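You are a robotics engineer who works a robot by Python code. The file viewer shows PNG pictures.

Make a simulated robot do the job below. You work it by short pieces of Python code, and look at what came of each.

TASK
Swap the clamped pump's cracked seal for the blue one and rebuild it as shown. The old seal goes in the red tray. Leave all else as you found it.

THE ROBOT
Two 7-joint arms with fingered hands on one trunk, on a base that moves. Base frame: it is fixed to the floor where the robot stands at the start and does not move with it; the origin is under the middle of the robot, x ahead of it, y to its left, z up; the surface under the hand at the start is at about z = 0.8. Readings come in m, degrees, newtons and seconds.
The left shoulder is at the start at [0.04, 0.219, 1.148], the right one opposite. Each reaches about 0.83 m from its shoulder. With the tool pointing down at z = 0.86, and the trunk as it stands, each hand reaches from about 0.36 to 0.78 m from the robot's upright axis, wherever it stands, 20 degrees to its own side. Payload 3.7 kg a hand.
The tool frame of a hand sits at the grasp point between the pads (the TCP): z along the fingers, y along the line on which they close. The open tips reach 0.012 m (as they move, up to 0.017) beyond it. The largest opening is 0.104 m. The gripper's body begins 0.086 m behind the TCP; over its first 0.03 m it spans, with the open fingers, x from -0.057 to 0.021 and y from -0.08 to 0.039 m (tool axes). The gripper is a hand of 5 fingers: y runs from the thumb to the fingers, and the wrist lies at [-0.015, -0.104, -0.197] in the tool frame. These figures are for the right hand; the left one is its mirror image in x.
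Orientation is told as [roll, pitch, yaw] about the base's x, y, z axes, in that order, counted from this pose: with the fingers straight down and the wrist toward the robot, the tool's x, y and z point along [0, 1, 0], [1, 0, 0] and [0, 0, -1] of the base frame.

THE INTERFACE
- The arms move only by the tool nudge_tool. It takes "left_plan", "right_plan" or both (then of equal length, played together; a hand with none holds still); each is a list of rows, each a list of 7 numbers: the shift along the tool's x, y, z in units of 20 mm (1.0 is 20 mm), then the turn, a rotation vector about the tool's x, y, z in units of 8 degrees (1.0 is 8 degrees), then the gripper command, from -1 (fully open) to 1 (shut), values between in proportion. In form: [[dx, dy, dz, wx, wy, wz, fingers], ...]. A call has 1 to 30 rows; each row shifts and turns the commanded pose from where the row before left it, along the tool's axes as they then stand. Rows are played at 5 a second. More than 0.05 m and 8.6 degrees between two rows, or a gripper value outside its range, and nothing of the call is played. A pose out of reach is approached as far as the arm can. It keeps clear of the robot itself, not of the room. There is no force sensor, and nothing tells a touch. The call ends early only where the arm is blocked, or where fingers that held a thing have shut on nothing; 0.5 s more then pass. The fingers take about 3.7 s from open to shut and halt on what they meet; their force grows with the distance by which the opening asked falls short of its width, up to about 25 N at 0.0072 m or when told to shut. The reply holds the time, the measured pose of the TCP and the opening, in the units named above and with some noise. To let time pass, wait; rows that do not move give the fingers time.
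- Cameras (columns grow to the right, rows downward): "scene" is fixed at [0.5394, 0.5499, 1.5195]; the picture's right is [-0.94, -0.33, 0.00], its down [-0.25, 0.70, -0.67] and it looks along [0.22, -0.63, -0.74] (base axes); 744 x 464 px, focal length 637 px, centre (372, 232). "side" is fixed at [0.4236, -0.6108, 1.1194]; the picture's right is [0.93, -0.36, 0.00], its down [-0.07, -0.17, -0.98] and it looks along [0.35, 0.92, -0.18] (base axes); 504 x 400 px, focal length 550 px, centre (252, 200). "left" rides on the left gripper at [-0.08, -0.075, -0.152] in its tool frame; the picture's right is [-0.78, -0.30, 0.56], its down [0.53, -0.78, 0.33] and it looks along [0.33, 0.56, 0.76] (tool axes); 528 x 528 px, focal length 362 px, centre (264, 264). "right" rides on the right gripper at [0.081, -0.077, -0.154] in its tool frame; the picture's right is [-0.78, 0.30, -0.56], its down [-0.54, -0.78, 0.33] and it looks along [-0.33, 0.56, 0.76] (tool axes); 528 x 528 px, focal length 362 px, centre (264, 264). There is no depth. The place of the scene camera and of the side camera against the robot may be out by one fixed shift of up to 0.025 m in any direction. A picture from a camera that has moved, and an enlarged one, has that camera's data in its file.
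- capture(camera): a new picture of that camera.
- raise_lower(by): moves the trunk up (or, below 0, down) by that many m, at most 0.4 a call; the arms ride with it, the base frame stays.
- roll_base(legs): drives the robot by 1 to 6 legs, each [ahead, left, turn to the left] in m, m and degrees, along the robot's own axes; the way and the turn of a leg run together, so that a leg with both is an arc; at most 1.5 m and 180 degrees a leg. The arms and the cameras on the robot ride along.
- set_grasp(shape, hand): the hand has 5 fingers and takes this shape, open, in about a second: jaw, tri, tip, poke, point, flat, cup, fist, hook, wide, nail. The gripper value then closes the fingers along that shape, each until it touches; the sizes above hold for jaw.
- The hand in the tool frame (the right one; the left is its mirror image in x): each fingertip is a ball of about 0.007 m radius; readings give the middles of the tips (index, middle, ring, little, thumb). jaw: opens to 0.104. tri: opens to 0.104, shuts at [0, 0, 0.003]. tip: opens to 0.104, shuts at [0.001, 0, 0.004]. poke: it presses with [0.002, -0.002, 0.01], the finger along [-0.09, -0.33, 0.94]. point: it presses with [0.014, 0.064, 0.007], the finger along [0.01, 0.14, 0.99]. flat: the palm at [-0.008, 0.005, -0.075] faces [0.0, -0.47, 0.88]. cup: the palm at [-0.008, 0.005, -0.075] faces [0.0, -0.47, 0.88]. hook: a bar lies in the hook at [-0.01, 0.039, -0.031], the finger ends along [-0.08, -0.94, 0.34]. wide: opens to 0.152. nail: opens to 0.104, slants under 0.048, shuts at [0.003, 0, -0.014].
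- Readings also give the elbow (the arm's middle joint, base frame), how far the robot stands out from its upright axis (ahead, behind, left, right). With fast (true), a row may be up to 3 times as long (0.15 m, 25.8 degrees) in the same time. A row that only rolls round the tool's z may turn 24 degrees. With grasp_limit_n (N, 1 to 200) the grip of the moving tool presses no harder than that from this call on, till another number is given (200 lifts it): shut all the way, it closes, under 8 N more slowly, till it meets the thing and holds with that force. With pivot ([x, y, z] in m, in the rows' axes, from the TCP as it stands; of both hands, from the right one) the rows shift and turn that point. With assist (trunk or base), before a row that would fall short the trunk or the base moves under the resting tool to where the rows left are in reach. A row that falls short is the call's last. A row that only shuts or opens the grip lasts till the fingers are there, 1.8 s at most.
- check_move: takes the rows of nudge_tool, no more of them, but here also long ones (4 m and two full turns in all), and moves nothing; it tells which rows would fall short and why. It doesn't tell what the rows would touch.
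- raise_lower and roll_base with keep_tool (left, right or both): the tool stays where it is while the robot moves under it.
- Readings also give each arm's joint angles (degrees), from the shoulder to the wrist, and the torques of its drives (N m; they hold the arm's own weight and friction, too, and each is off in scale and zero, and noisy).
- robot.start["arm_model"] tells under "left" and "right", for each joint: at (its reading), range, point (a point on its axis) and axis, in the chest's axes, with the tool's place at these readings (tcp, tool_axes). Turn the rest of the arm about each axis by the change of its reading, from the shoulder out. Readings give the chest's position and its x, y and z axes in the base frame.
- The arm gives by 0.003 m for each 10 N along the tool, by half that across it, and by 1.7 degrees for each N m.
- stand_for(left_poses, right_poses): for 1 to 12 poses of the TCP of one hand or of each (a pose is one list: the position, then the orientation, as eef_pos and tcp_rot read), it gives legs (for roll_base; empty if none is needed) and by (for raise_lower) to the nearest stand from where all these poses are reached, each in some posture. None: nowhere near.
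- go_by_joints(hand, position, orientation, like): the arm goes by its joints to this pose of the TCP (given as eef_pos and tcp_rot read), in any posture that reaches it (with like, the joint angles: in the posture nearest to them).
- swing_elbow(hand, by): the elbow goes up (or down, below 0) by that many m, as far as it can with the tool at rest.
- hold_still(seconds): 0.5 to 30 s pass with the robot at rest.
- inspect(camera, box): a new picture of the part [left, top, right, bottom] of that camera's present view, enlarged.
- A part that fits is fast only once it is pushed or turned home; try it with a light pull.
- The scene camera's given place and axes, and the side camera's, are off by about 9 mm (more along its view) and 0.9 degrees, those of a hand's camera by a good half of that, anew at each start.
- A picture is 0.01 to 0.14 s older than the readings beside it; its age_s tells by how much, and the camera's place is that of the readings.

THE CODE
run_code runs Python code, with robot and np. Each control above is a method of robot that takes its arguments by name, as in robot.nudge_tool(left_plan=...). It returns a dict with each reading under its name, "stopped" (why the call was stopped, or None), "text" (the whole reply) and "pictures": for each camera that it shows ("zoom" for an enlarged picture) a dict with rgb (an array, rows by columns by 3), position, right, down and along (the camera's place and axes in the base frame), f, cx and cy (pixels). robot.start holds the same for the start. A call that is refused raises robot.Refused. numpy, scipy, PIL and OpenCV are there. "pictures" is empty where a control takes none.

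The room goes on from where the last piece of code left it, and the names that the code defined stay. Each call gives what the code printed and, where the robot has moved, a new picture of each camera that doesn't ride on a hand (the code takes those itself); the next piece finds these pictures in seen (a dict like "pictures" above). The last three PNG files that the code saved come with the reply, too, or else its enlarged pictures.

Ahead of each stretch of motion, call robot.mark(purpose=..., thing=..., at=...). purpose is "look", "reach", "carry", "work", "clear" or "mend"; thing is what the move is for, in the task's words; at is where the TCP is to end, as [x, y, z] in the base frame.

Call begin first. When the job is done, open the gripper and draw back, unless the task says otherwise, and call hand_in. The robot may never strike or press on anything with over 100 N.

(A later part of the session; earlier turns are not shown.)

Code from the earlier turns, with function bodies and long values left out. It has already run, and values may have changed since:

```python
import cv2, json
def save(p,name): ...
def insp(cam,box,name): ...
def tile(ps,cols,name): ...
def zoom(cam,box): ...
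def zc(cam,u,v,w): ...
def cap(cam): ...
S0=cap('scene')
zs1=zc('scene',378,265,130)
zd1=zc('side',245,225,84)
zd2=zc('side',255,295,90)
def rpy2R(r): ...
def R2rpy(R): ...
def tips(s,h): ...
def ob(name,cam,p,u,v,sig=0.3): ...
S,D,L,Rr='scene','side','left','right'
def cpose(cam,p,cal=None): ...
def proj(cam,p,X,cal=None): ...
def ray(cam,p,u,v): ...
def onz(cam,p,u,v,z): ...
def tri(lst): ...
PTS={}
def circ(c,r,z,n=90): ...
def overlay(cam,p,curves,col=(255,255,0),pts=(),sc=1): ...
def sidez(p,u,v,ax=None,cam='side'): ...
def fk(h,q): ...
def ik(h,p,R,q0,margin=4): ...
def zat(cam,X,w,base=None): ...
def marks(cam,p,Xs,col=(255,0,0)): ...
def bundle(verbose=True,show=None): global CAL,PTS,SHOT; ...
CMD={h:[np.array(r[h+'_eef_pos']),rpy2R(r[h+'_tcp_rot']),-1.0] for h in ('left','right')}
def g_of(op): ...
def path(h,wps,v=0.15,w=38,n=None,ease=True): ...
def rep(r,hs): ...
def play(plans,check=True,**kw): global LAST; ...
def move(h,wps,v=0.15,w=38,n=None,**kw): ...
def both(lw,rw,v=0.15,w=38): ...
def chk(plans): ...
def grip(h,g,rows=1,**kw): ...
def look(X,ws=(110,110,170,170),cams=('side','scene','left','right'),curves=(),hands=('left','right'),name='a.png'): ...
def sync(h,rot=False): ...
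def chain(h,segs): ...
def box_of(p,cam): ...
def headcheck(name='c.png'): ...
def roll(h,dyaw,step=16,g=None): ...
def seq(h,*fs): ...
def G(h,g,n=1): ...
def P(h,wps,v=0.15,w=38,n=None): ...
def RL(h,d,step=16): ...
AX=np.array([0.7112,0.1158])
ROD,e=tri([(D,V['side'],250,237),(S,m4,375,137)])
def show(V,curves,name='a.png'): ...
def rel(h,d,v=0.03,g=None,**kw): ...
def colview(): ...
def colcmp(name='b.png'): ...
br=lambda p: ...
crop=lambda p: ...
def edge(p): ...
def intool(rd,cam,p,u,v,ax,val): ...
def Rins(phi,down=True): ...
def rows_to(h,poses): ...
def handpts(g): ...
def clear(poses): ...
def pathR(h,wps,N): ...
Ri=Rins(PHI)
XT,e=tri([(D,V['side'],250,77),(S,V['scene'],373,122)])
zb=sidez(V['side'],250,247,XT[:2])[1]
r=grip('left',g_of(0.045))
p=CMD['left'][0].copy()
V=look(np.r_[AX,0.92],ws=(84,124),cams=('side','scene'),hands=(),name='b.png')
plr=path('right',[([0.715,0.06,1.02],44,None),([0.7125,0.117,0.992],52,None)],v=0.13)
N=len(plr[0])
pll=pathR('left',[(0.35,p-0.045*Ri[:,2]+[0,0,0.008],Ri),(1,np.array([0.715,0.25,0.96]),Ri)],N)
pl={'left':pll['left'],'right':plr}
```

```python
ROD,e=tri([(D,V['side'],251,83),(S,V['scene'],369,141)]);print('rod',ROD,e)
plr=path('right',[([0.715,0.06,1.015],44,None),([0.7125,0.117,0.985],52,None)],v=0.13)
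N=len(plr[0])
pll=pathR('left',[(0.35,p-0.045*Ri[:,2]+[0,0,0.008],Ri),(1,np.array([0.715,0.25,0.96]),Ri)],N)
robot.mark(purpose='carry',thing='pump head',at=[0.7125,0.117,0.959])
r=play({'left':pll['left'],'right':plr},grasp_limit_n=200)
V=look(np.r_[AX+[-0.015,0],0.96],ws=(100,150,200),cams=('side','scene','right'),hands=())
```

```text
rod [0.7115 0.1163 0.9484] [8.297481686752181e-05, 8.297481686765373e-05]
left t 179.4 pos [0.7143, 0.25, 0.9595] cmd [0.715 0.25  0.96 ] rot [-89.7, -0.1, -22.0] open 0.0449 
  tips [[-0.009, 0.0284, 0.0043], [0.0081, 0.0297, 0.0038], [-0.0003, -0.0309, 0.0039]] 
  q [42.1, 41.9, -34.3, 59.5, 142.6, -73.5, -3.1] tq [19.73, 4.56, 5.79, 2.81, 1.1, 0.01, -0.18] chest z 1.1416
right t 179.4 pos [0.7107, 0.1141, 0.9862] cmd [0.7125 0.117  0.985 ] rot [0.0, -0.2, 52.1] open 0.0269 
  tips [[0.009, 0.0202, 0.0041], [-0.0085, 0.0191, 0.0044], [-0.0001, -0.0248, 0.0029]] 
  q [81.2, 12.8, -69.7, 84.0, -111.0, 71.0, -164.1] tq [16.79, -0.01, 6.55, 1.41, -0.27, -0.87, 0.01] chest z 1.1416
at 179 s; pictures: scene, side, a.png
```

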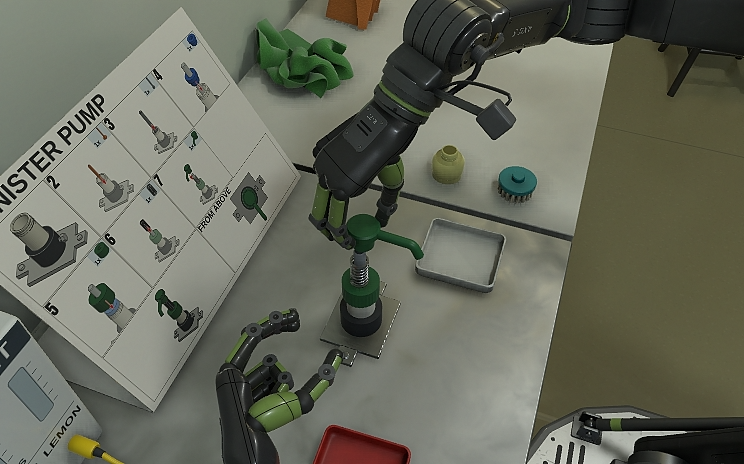

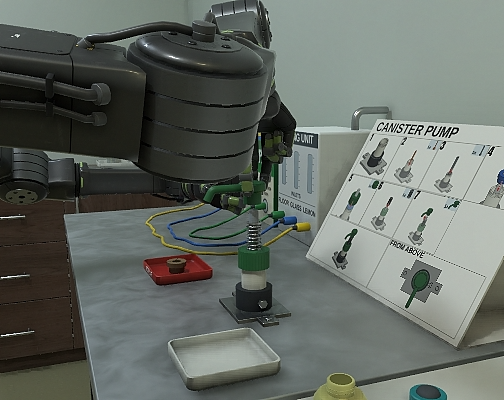

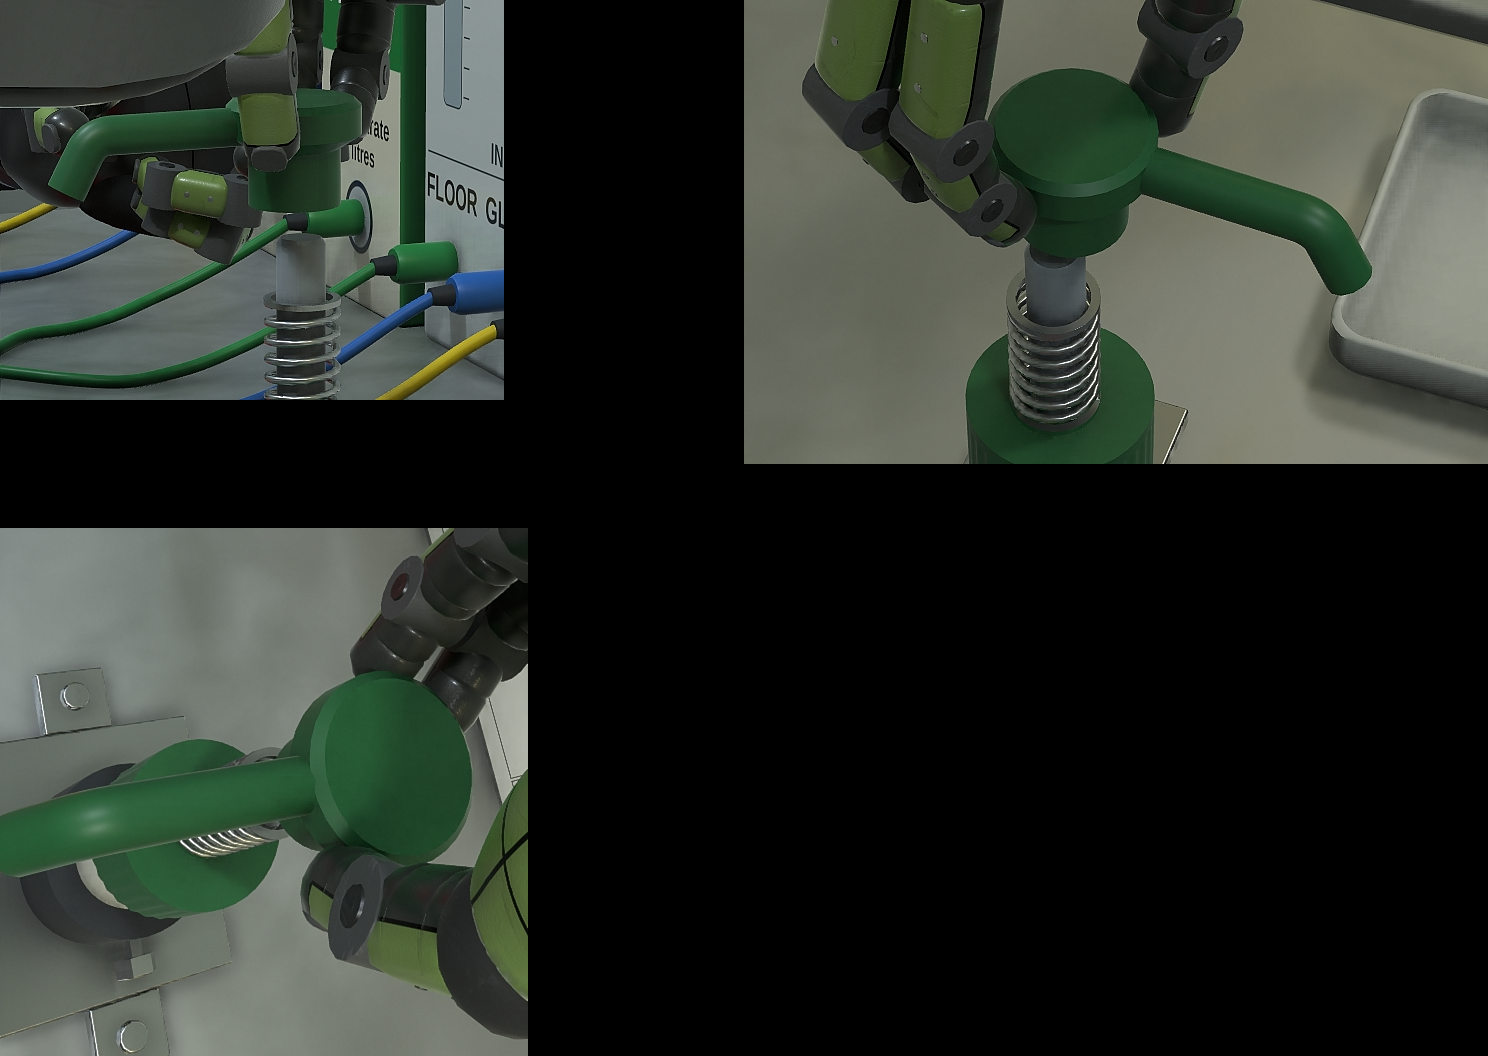

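```python
HT,e=tri([(D,V['side'],295,99),(S,V['scene'],330,126)]);print('head',HT,e,'offset',HT[:2]-ROD[:2])
SP,e=tri([(D,V['side'],65,194),(S,V['scene'],608,281)]);print('spout',SP-HT,e,np.degrees(np.arctan2(*(SP-HT)[[1,0]])))
H0,_=tri([(S,zs1,272,102),(D,zd1,303,52)]);SP0,_=tri([(S,zs1,587,268),(D,zd1,36,166)]);print('orig',H0,SP0-H0,np.degrees(np.arctan2(*(SP0-H0)[[1,0]])))
print('plate dir',np.degrees(np.arctan2(*(PTS['P_mm']+PTS['P_mp']-PTS['P_pm']-PTS['P_pp'])[[1,0]])))
show(V,[circ(HT,0.019,HT[2]-0.0018),circ(HT,0.013,HT[2]-0.0298),circ(ROD,0.007,ROD[2])])
```

```text
head [0.7079 0.1125 0.9886] [0.0003738479837519187, 0.00037384798375201373] offset [-0.0036 -0.0038]
spout [-0.0662  0.0032 -0.023 ] [0.0004241392958255058, 0.00042413929582521196] 177.21237717625567
orig [0.7106 0.1154 0.9625] [-0.0662  0.0013 -0.0227] 178.90215222233957
plate dir 179.5246663041823
at 179 s; pictures: a.png
```

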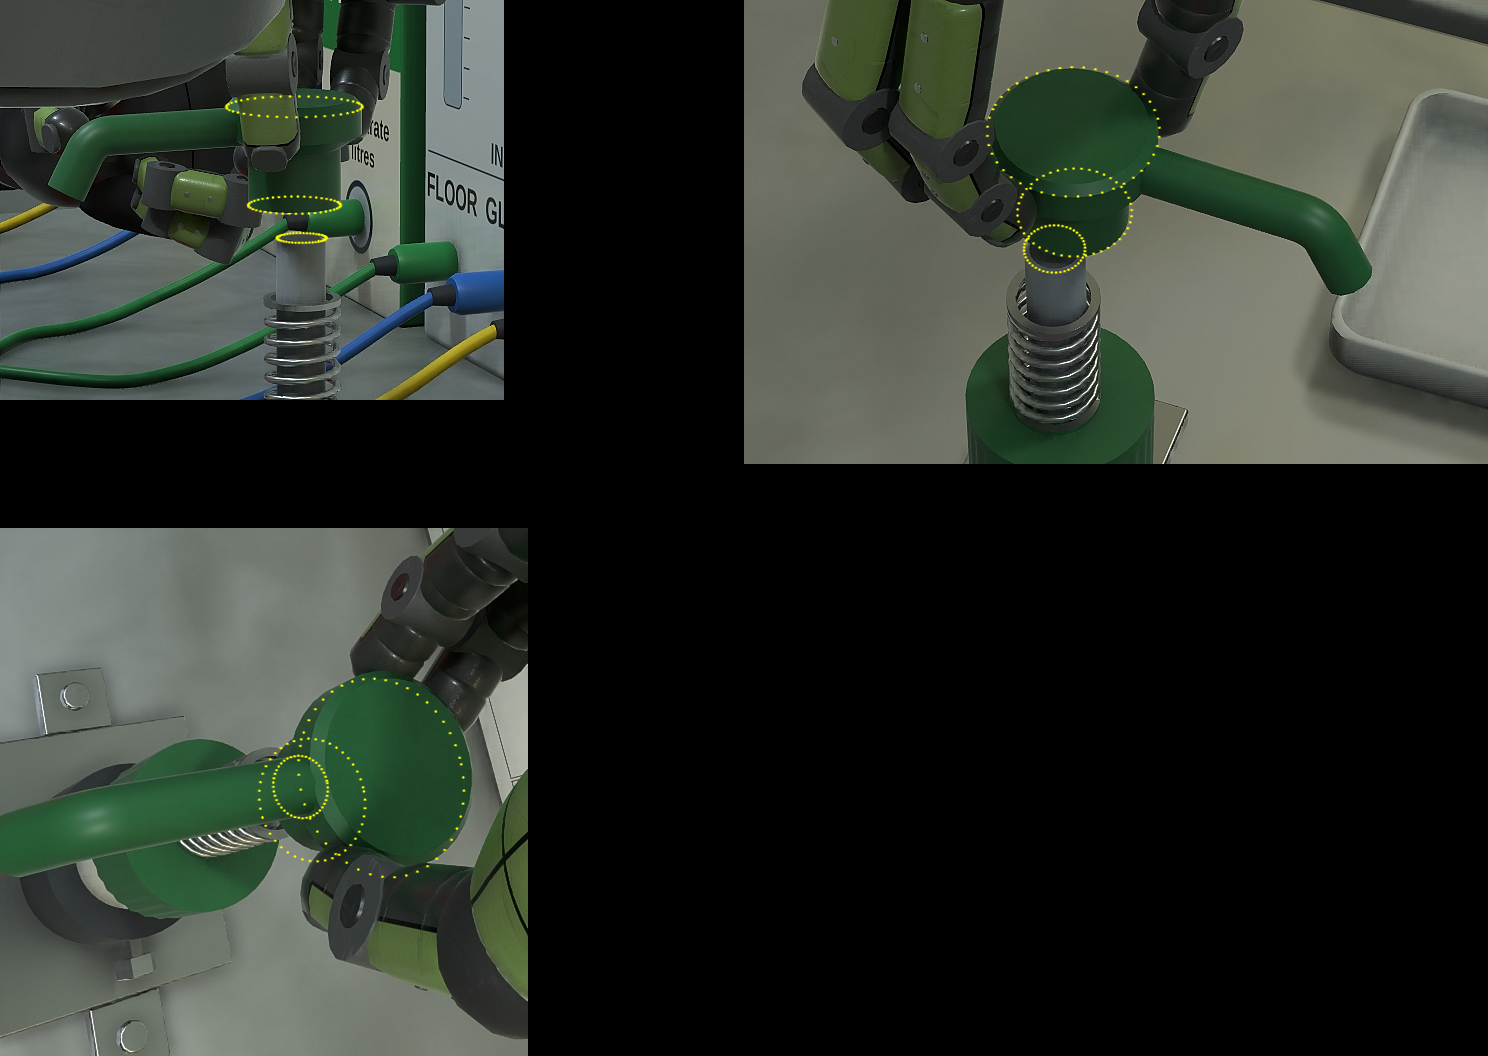

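```python
r=move('right',[(CMD['right'][0]+[0.0022,0.0024,-0.0075],54,None)],v=0.025)
V=look(np.r_[AX,0.96],ws=(84,124),cams=('side','scene'),hands=(),curves=[circ(ROD,0.019,0.9793),circ(ROD,0.013,0.9513)])
```

```text
right t 180.3 pos [0.7125, 0.1176, 0.9777] cmd [0.7147 0.1194 0.9775] rot [-0.1, -0.2, 54.3] open 0.0274 
  tips [[0.009, 0.0202, 0.0041], [-0.0085, 0.0191, 0.0044], [-0.0003, -0.0251, 0.0028]] 
  q [80.6, 12.3, -69.9, 82.2, -110.0, 70.0, -167.5] tq [16.35, -0.5, 6.22, 2.01, -0.19, -0.92, 0.02] chest z 1.1416
at 180 s; pictures: scene, side, a.png
```

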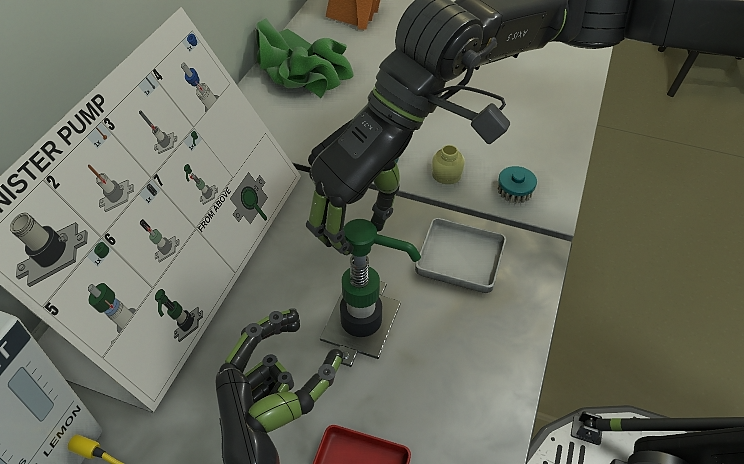

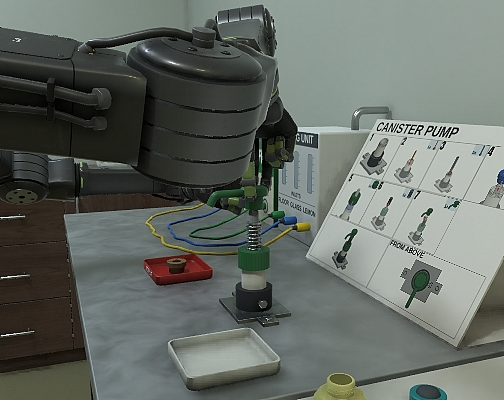

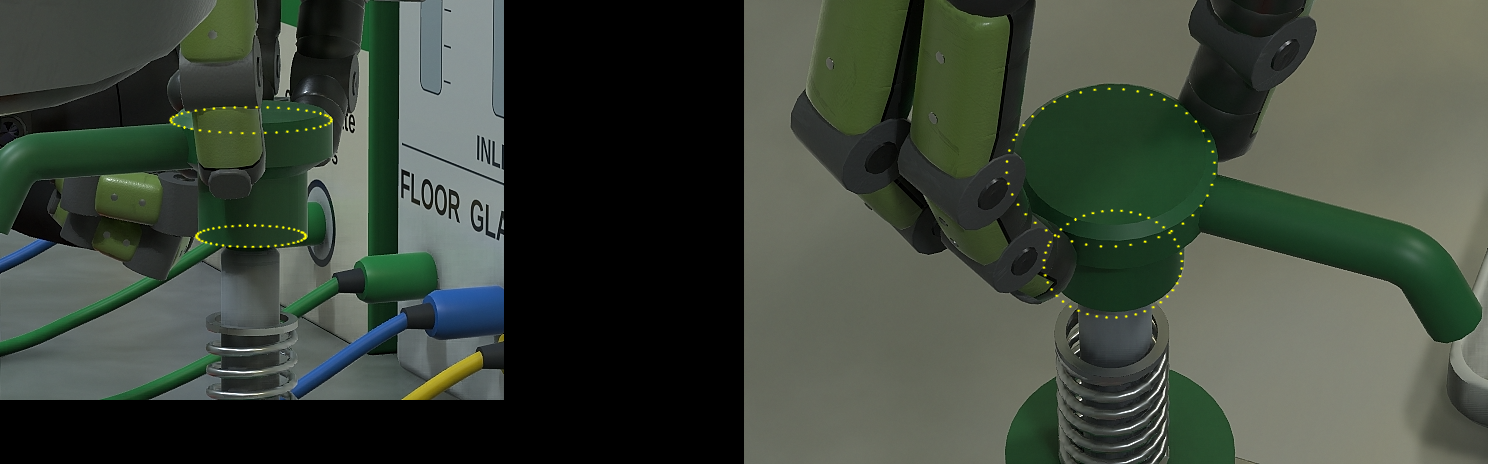

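```python
p=CMD['right'][0]+[-0.0002,0.0010,0]
r=move('right',[(p-[0,0,0.0015],None,None),([p[0],p[1],0.9585],None,None)],v=0.015)
def headview():
    return look(np.r_[AX,0.945],ws=(84,124),cams=('side','scene'),hands=(),curves=[circ(H0,0.019,H0[2]-0.0018),circ(H0,0.013,H0[2]-0.0298)])
V=headview()
```

```text
right t 182.1 pos [0.7148, 0.1173, 0.9646] cmd [0.7145 0.1204 0.9585] rot [-0.2, -0.3, 54.3] open 0.0269 
  tips [[0.009, 0.02, 0.0026], [-0.0091, 0.0194, 0.0032], [-0.0003, -0.0251, 0.0028]] 
  q [79.2, 12.2, -70.8, 81.9, -111.0, 68.3, -167.7] tq [12.9, -0.65, 3.61, 0.08, -0.33, -0.64, -0.11] chest z 1.1421
at 182 s; pictures: scene, side, a.png
```

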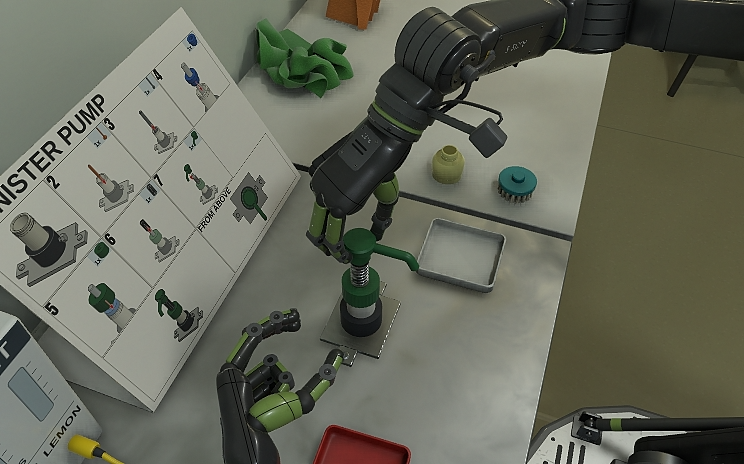

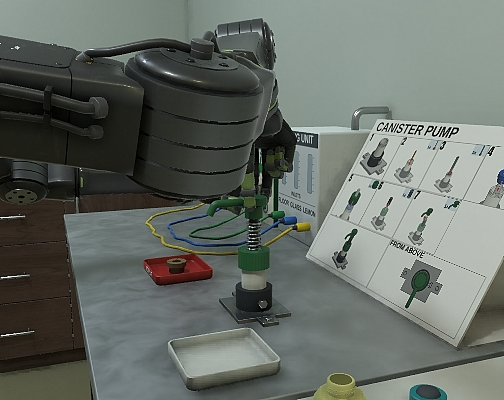

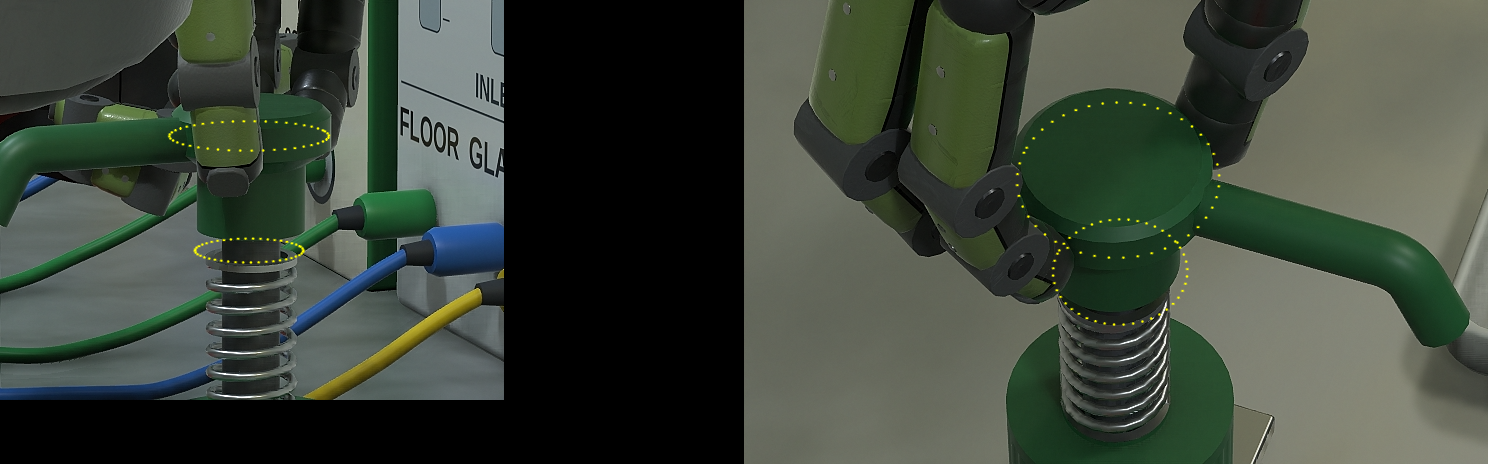

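```python
robot.mark(purpose='work',thing='pump head',at=[0.714,0.118,0.959])
r=rel('right',[-0.0004,-0.0006,-0.006],v=0.012)
V=headview()
```

```text
right t 183.4 pos [0.7124, 0.1197, 0.9586] cmd [0.7141 0.1198 0.9525] rot [-0.1, -0.3, 54.2] open 0.0268 
  tips [[0.009, 0.02, 0.0026], [-0.0091, 0.0194, 0.0032], [-0.0003, -0.0251, 0.0028]] 
  q [78.7, 12.2, -71.1, 81.9, -111.5, 67.8, -167.6] tq [11.89, -0.12, 2.74, 0.72, -0.35, -0.35, -0.08] chest z 1.1421
at 183 s; pictures: scene, side, a.png
```

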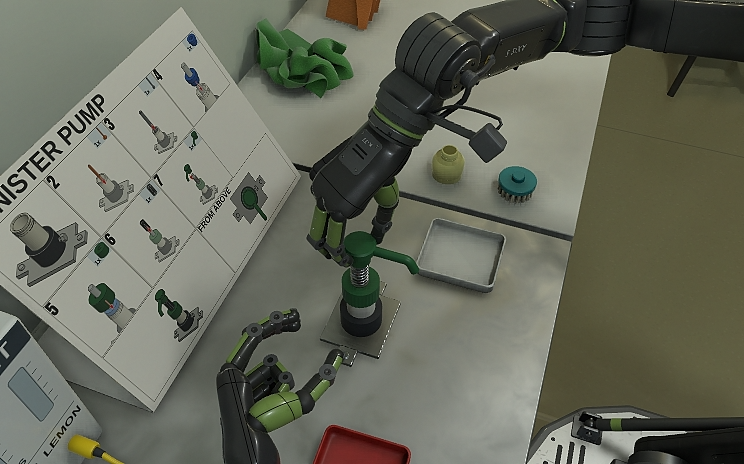

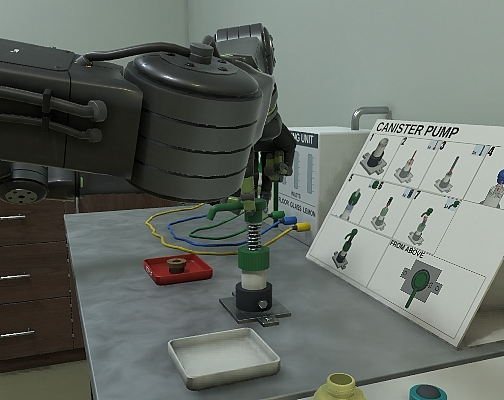

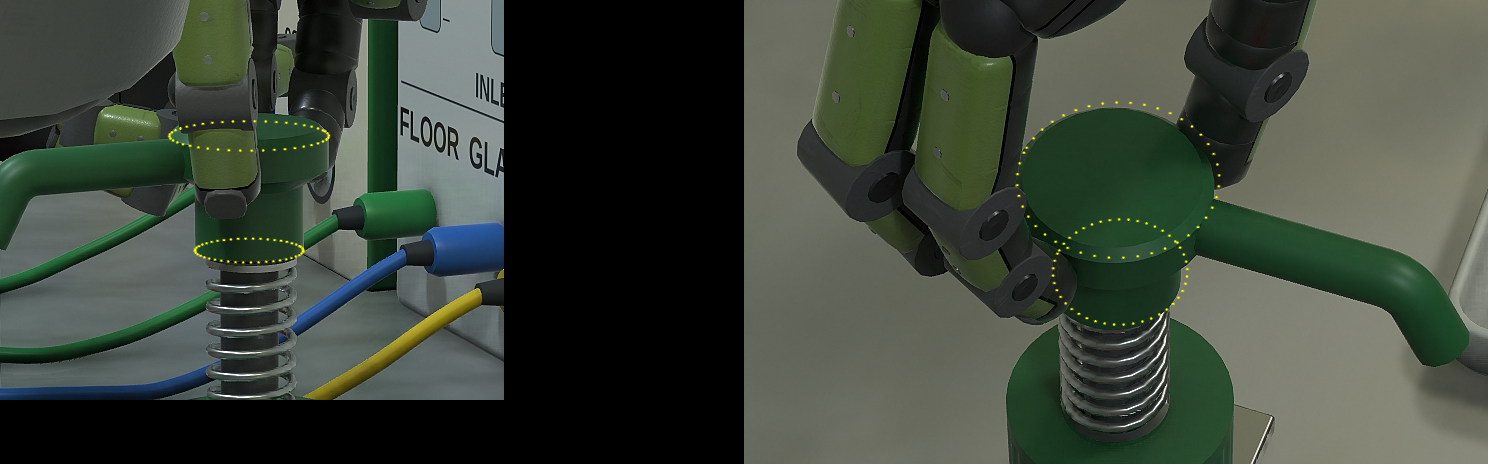

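```python
h1=zoom('side',box_of(zd1,'side'))
r=rel('right',[0,-0.0003,-0.003],v=0.012)
h2=zoom('side',box_of(zd1,'side'))
cr=lambda p:np.clip(cv2.resize(p['rgb'][30:240,270:395],None,fx=4,fy=4,interpolation=cv2.INTER_CUBIC)*1.4,0,255).astype(np.uint8)
tile([cr(zd1),cr(h1),cr(h2)],3,'b.png')
```

```text
right t 184.2 pos [0.7133, 0.1182, 0.9587] cmd [0.7141 0.1195 0.9495] rot [-0.2, -0.4, 54.2] open 0.0266 
  tips [[0.009, 0.02, 0.0026], [-0.0091, 0.0194, 0.0032], [-0.0003, -0.0251, 0.0028]] 
  q [78.6, 12.4, -71.1, 82.1, -111.5, 67.6, -167.7] tq [10.35, 0.51, 1.56, 0.51, -0.12, 0.11, -0.1] chest z 1.1422
at 184 s; pictures: scene, side, b.png
```

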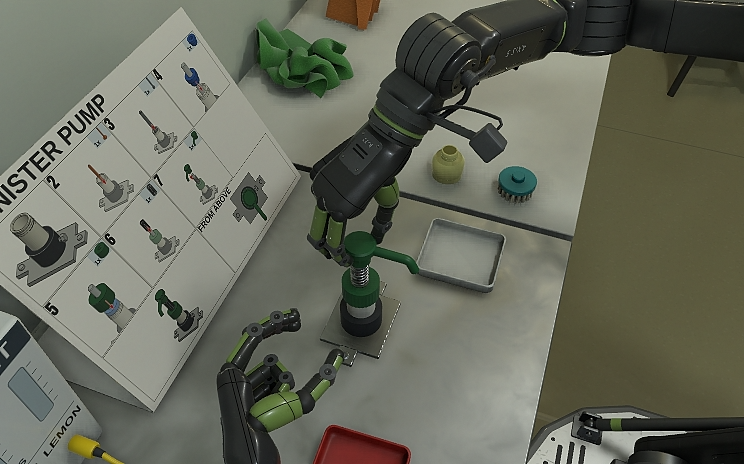

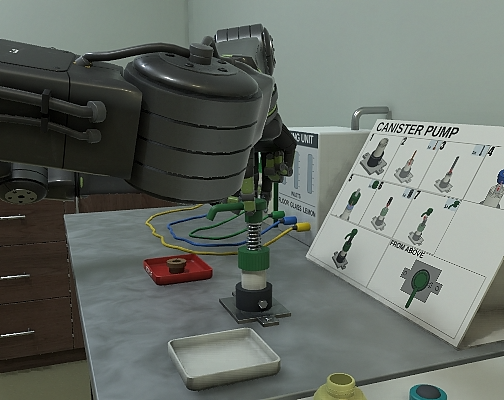

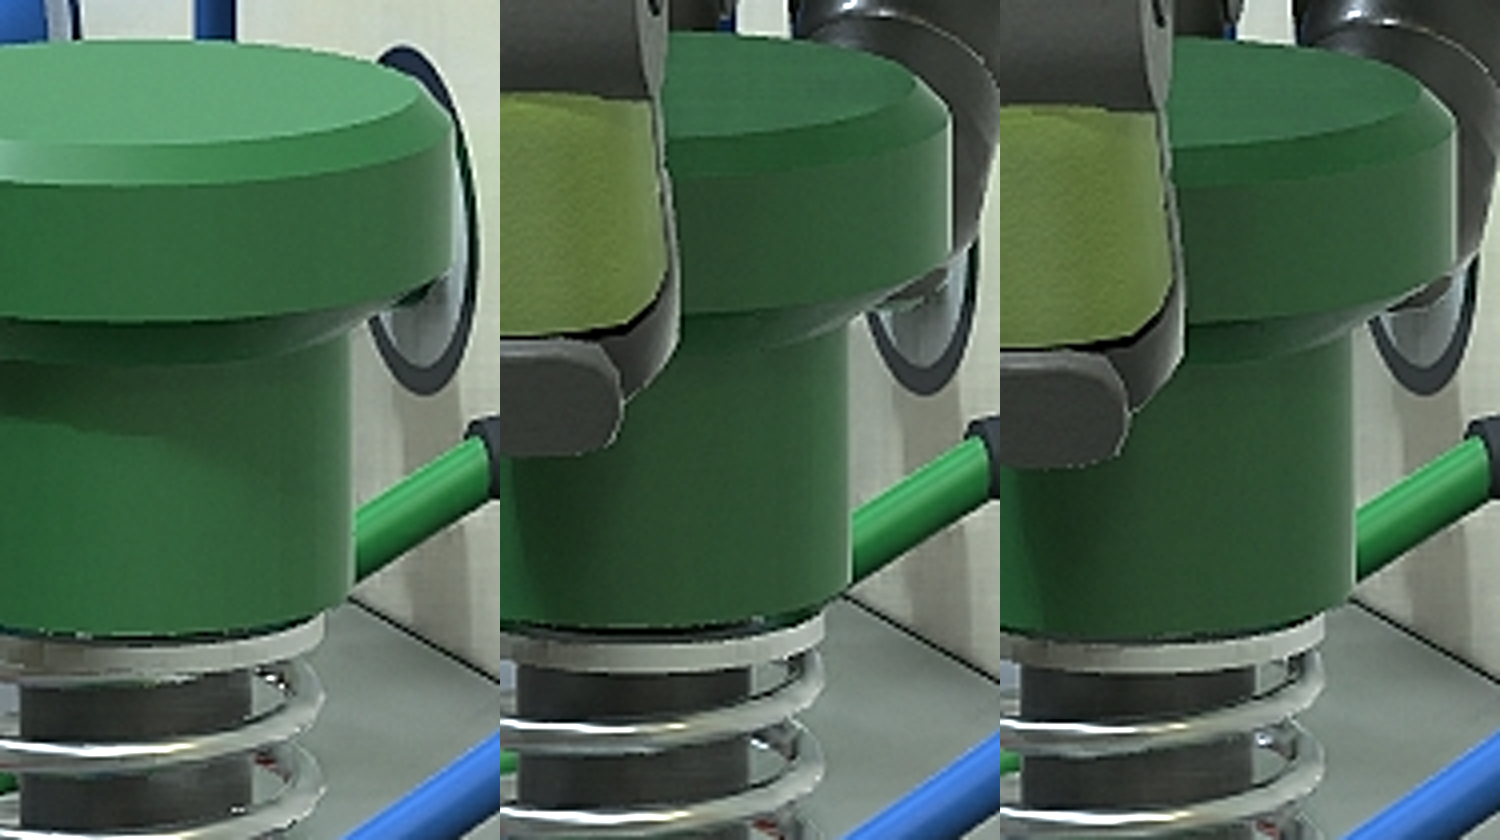

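```python
p=CMD['right'][0].copy()
robot.mark(purpose='work',thing='pump head',at=[float(p[0]),float(p[1]),0.979])
r=move('right',[([p[0],p[1],0.979],None,None)],v=0.035)
V=headview()
```

```text
right t 185.8 pos [0.7122, 0.1176, 0.9786] cmd [0.7141 0.1195 0.979 ] rot [0.0, -0.2, 54.2] open 0.0263 
  tips [[0.0085, 0.0199, 0.0043], [-0.0093, 0.0199, 0.0047], [-0.001, -0.0252, 0.0032]] 
  q [81.0, 12.2, -70.2, 82.1, -109.7, 69.8, -167.3] tq [17.59, 0.05, 6.76, 1.75, -0.1, -0.83, 0.03] chest z 1.1417
at 186 s; pictures: scene, side, a.png
```

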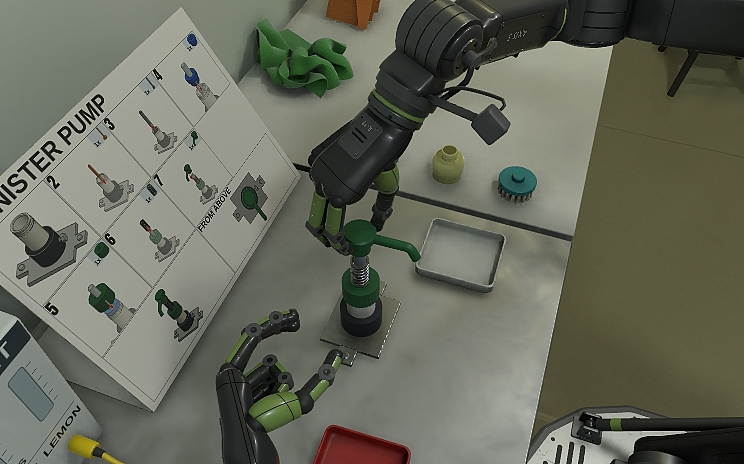

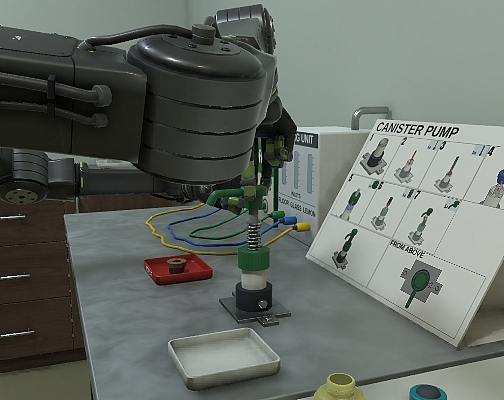

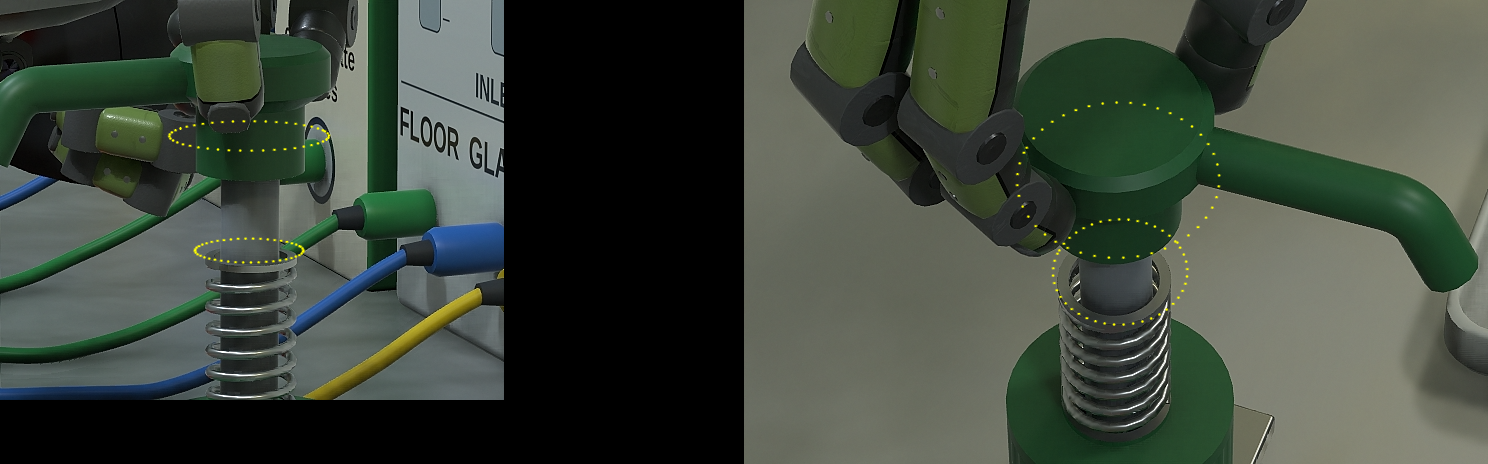

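```python
robot.mark(purpose='work',thing='pump head',at=[float(p[0]),float(p[1]),0.9575])
r=move('right',[([p[0],p[1],0.9555],None,None)],v=0.035)
robot.mark(purpose='clear',thing='pump head',at=[0.70,-0.06,1.05])
r=grip('right',g_of(0.058))
r=move('right',[([p[0],p[1],0.99],None,None),([0.71,0.08,1.025],45,g_of(0.08)),([0.70,-0.06,1.05],25,-1.0)],v=0.13)
f1=zoom('side',box_of(zd1,'side'));f2=zoom('scene',box_of(zs1,'scene'));f3=zoom('side',box_of(zd2,'side'))
tile([zd1,f1,zs1,f2,zd2,f3],2,'a.png')
t1=zat('side',np.array([0.645,0.319,0.81]),100)
S9=cap('scene')
tile([t1,(S9['rgb']//2+S0['rgb']//2)],2,'b.png')
```

```text
right t 187.2 pos [0.7127, 0.1174, 0.9578] cmd [0.7141 0.1195 0.9555] rot [-0.1, -0.3, 54.2] open 0.0265 
  tips [[0.0082, 0.0199, 0.004], [-0.0083, 0.0189, 0.0043], [-0.0004, -0.0254, 0.0026]] 
  q [79.0, 12.6, -71.4, 82.4, -111.2, 67.7, -167.4] tq [15.27, -0.5, 4.82, 0.66, -0.15, -0.45, -0.1] chest z 1.1429
right t 188.8 pos [0.7137, 0.118, 0.9557] cmd [0.7141 0.1195 0.9555] rot [0.0, -0.1, 54.1] open 0.0583 
  tips [[0.008, 0.0356, 0.0038], [-0.0083, 0.0361, 0.0041], [0.0007, -0.0369, 0.0026]] 
  q [78.8, 12.6, -71.6, 82.5, -111.3, 67.7, -167.3] tq [17.03, -0.62, 6.08, 1.42, -0.13, -0.92, 0.01] chest z 1.1423
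right t 191.3 pos [0.6999, -0.0616, 1.05] cmd [ 0.7  -0.06  1.05] rot [0.2, 0.1, 24.9] open 0.0969 
  tips [[0.0083, 0.0541, 0.0036], [-0.0094, 0.0597, 0.0051], [-0.0004, -0.0598, 0.0014]] 
  q [85.3, 37.5, -63.9, 104.0, -111.3, 84.2, -142.5] tq [15.23, 0.58, 6.01, 0.12, -0.49, -0.68, -0.02] chest z 1.1438
at 194 s; pictures: scene, side, a.png, b.png
```

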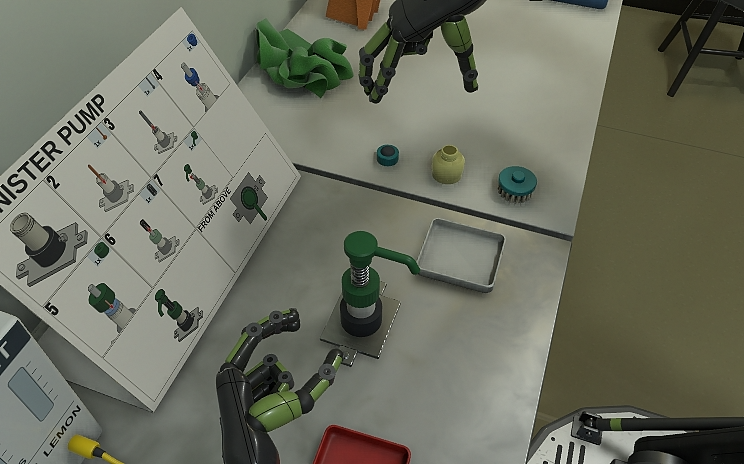

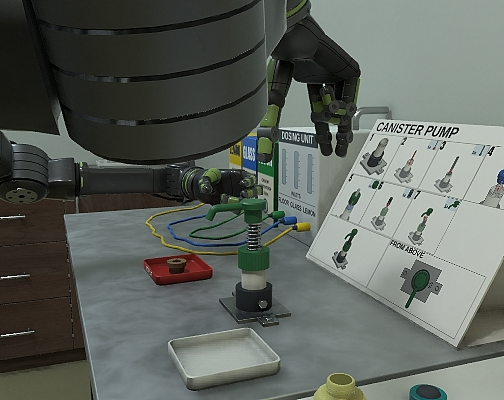

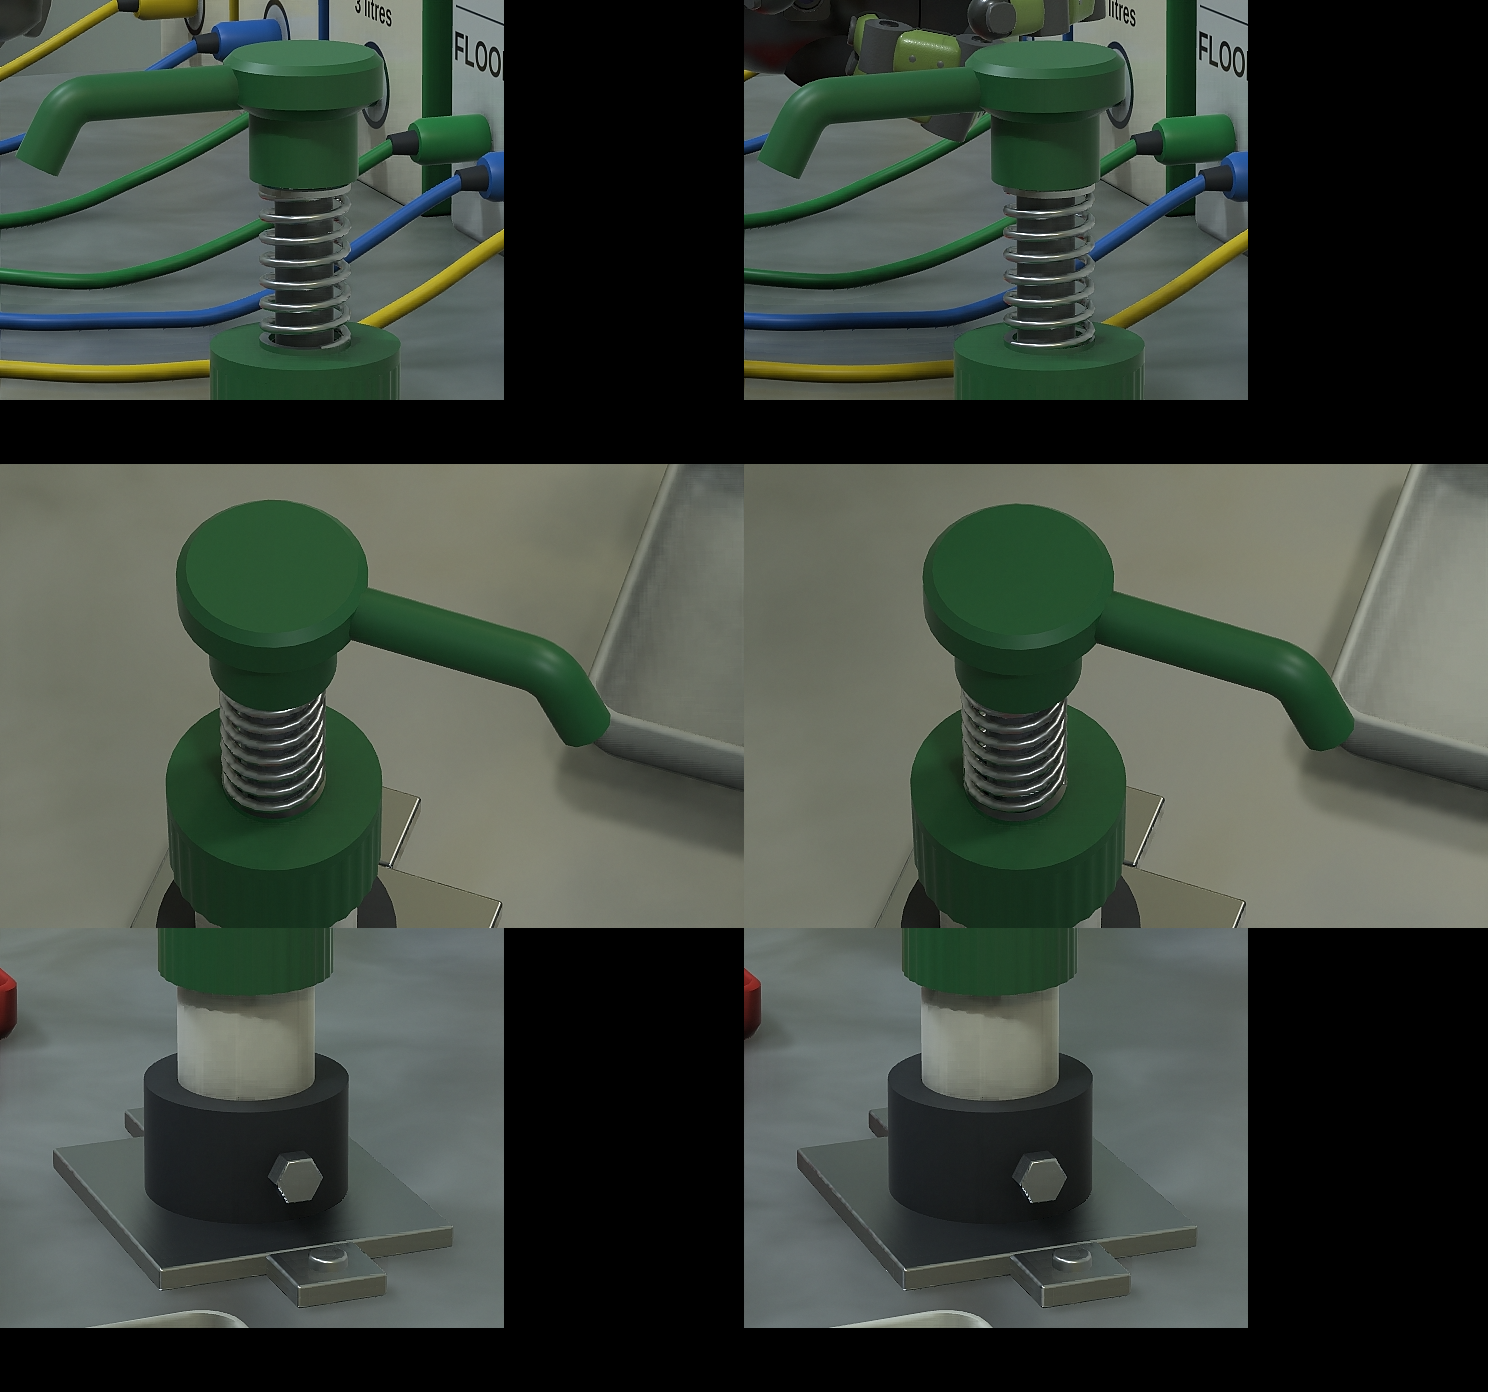

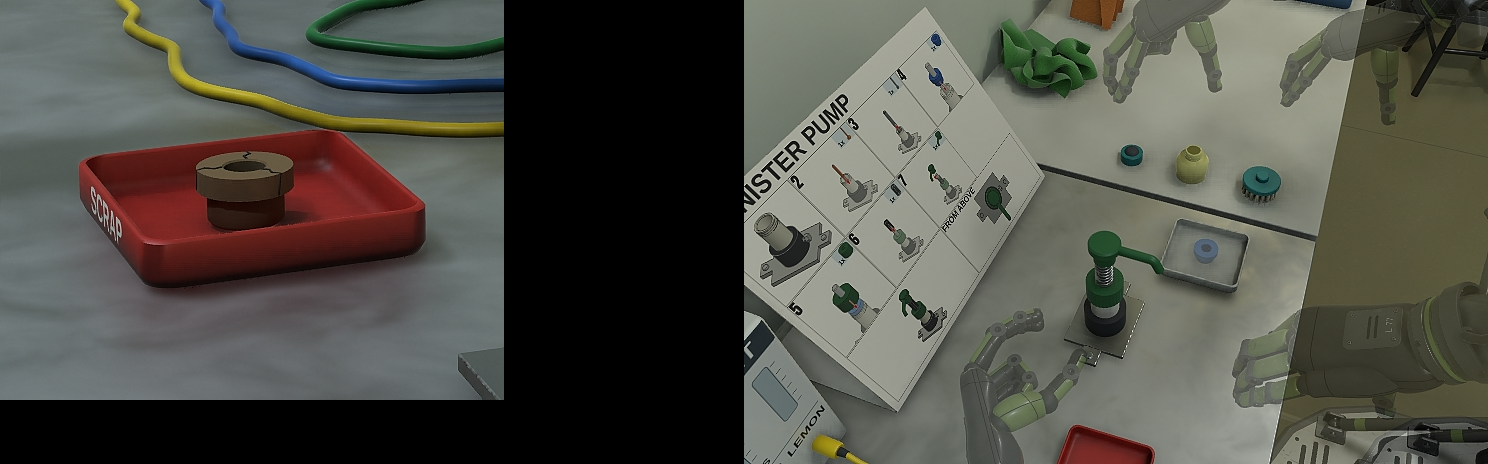

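```python
robot.mark(purpose='clear',thing='pump',at=[0.67,0.30,1.0])
pl=pathR('left',[(1,np.array([0.67,0.30,1.0]),Ri)],7)
rows,poses=pl['left']; rows[:,6]=-1.0; poses=[(a,B,-1.0) for a,B,_ in poses]
r=play({'left':(rows,poses)}); print(r['right_opening'])
```

```text
left t 196.0 pos [0.6693, 0.3005, 1.0003] cmd [0.67 0.3  1.  ] rot [-89.7, -0.1, -22.0] open 0.0984 
  tips [[-0.0091, 0.0598, 0.0031], [0.0076, 0.0593, 0.0025], [-0.0003, -0.0591, 0.0025]] 
  q [34.1, 50.5, -23.7, 69.9, 143.3, -76.2, 3.1] tq [17.11, 6.41, 6.05, 2.49, 1.15, 0.08, -0.17] chest z 1.1433
0.0969
at 196 s; pictures: scene, side
```

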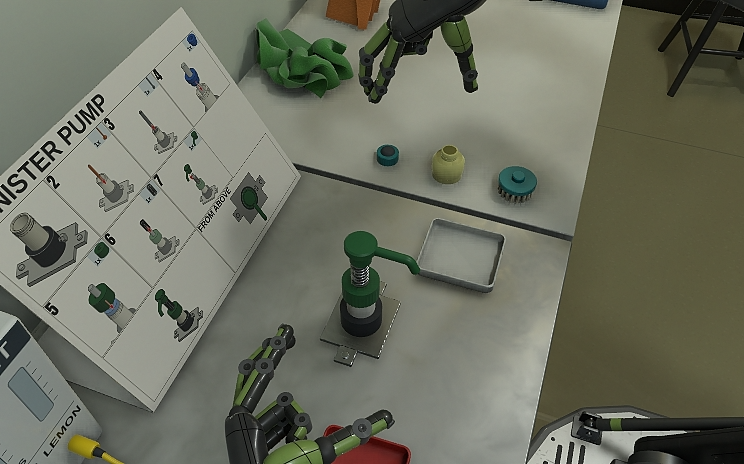

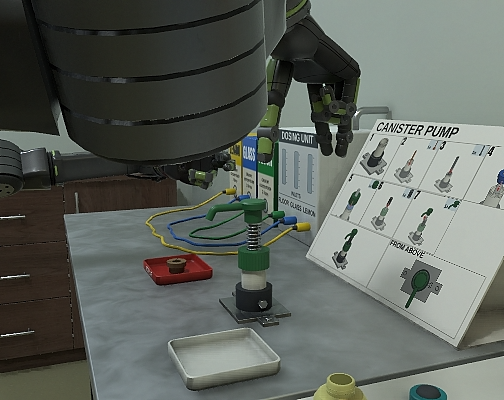

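Request:
hand_in()

```text
Handed in.
```

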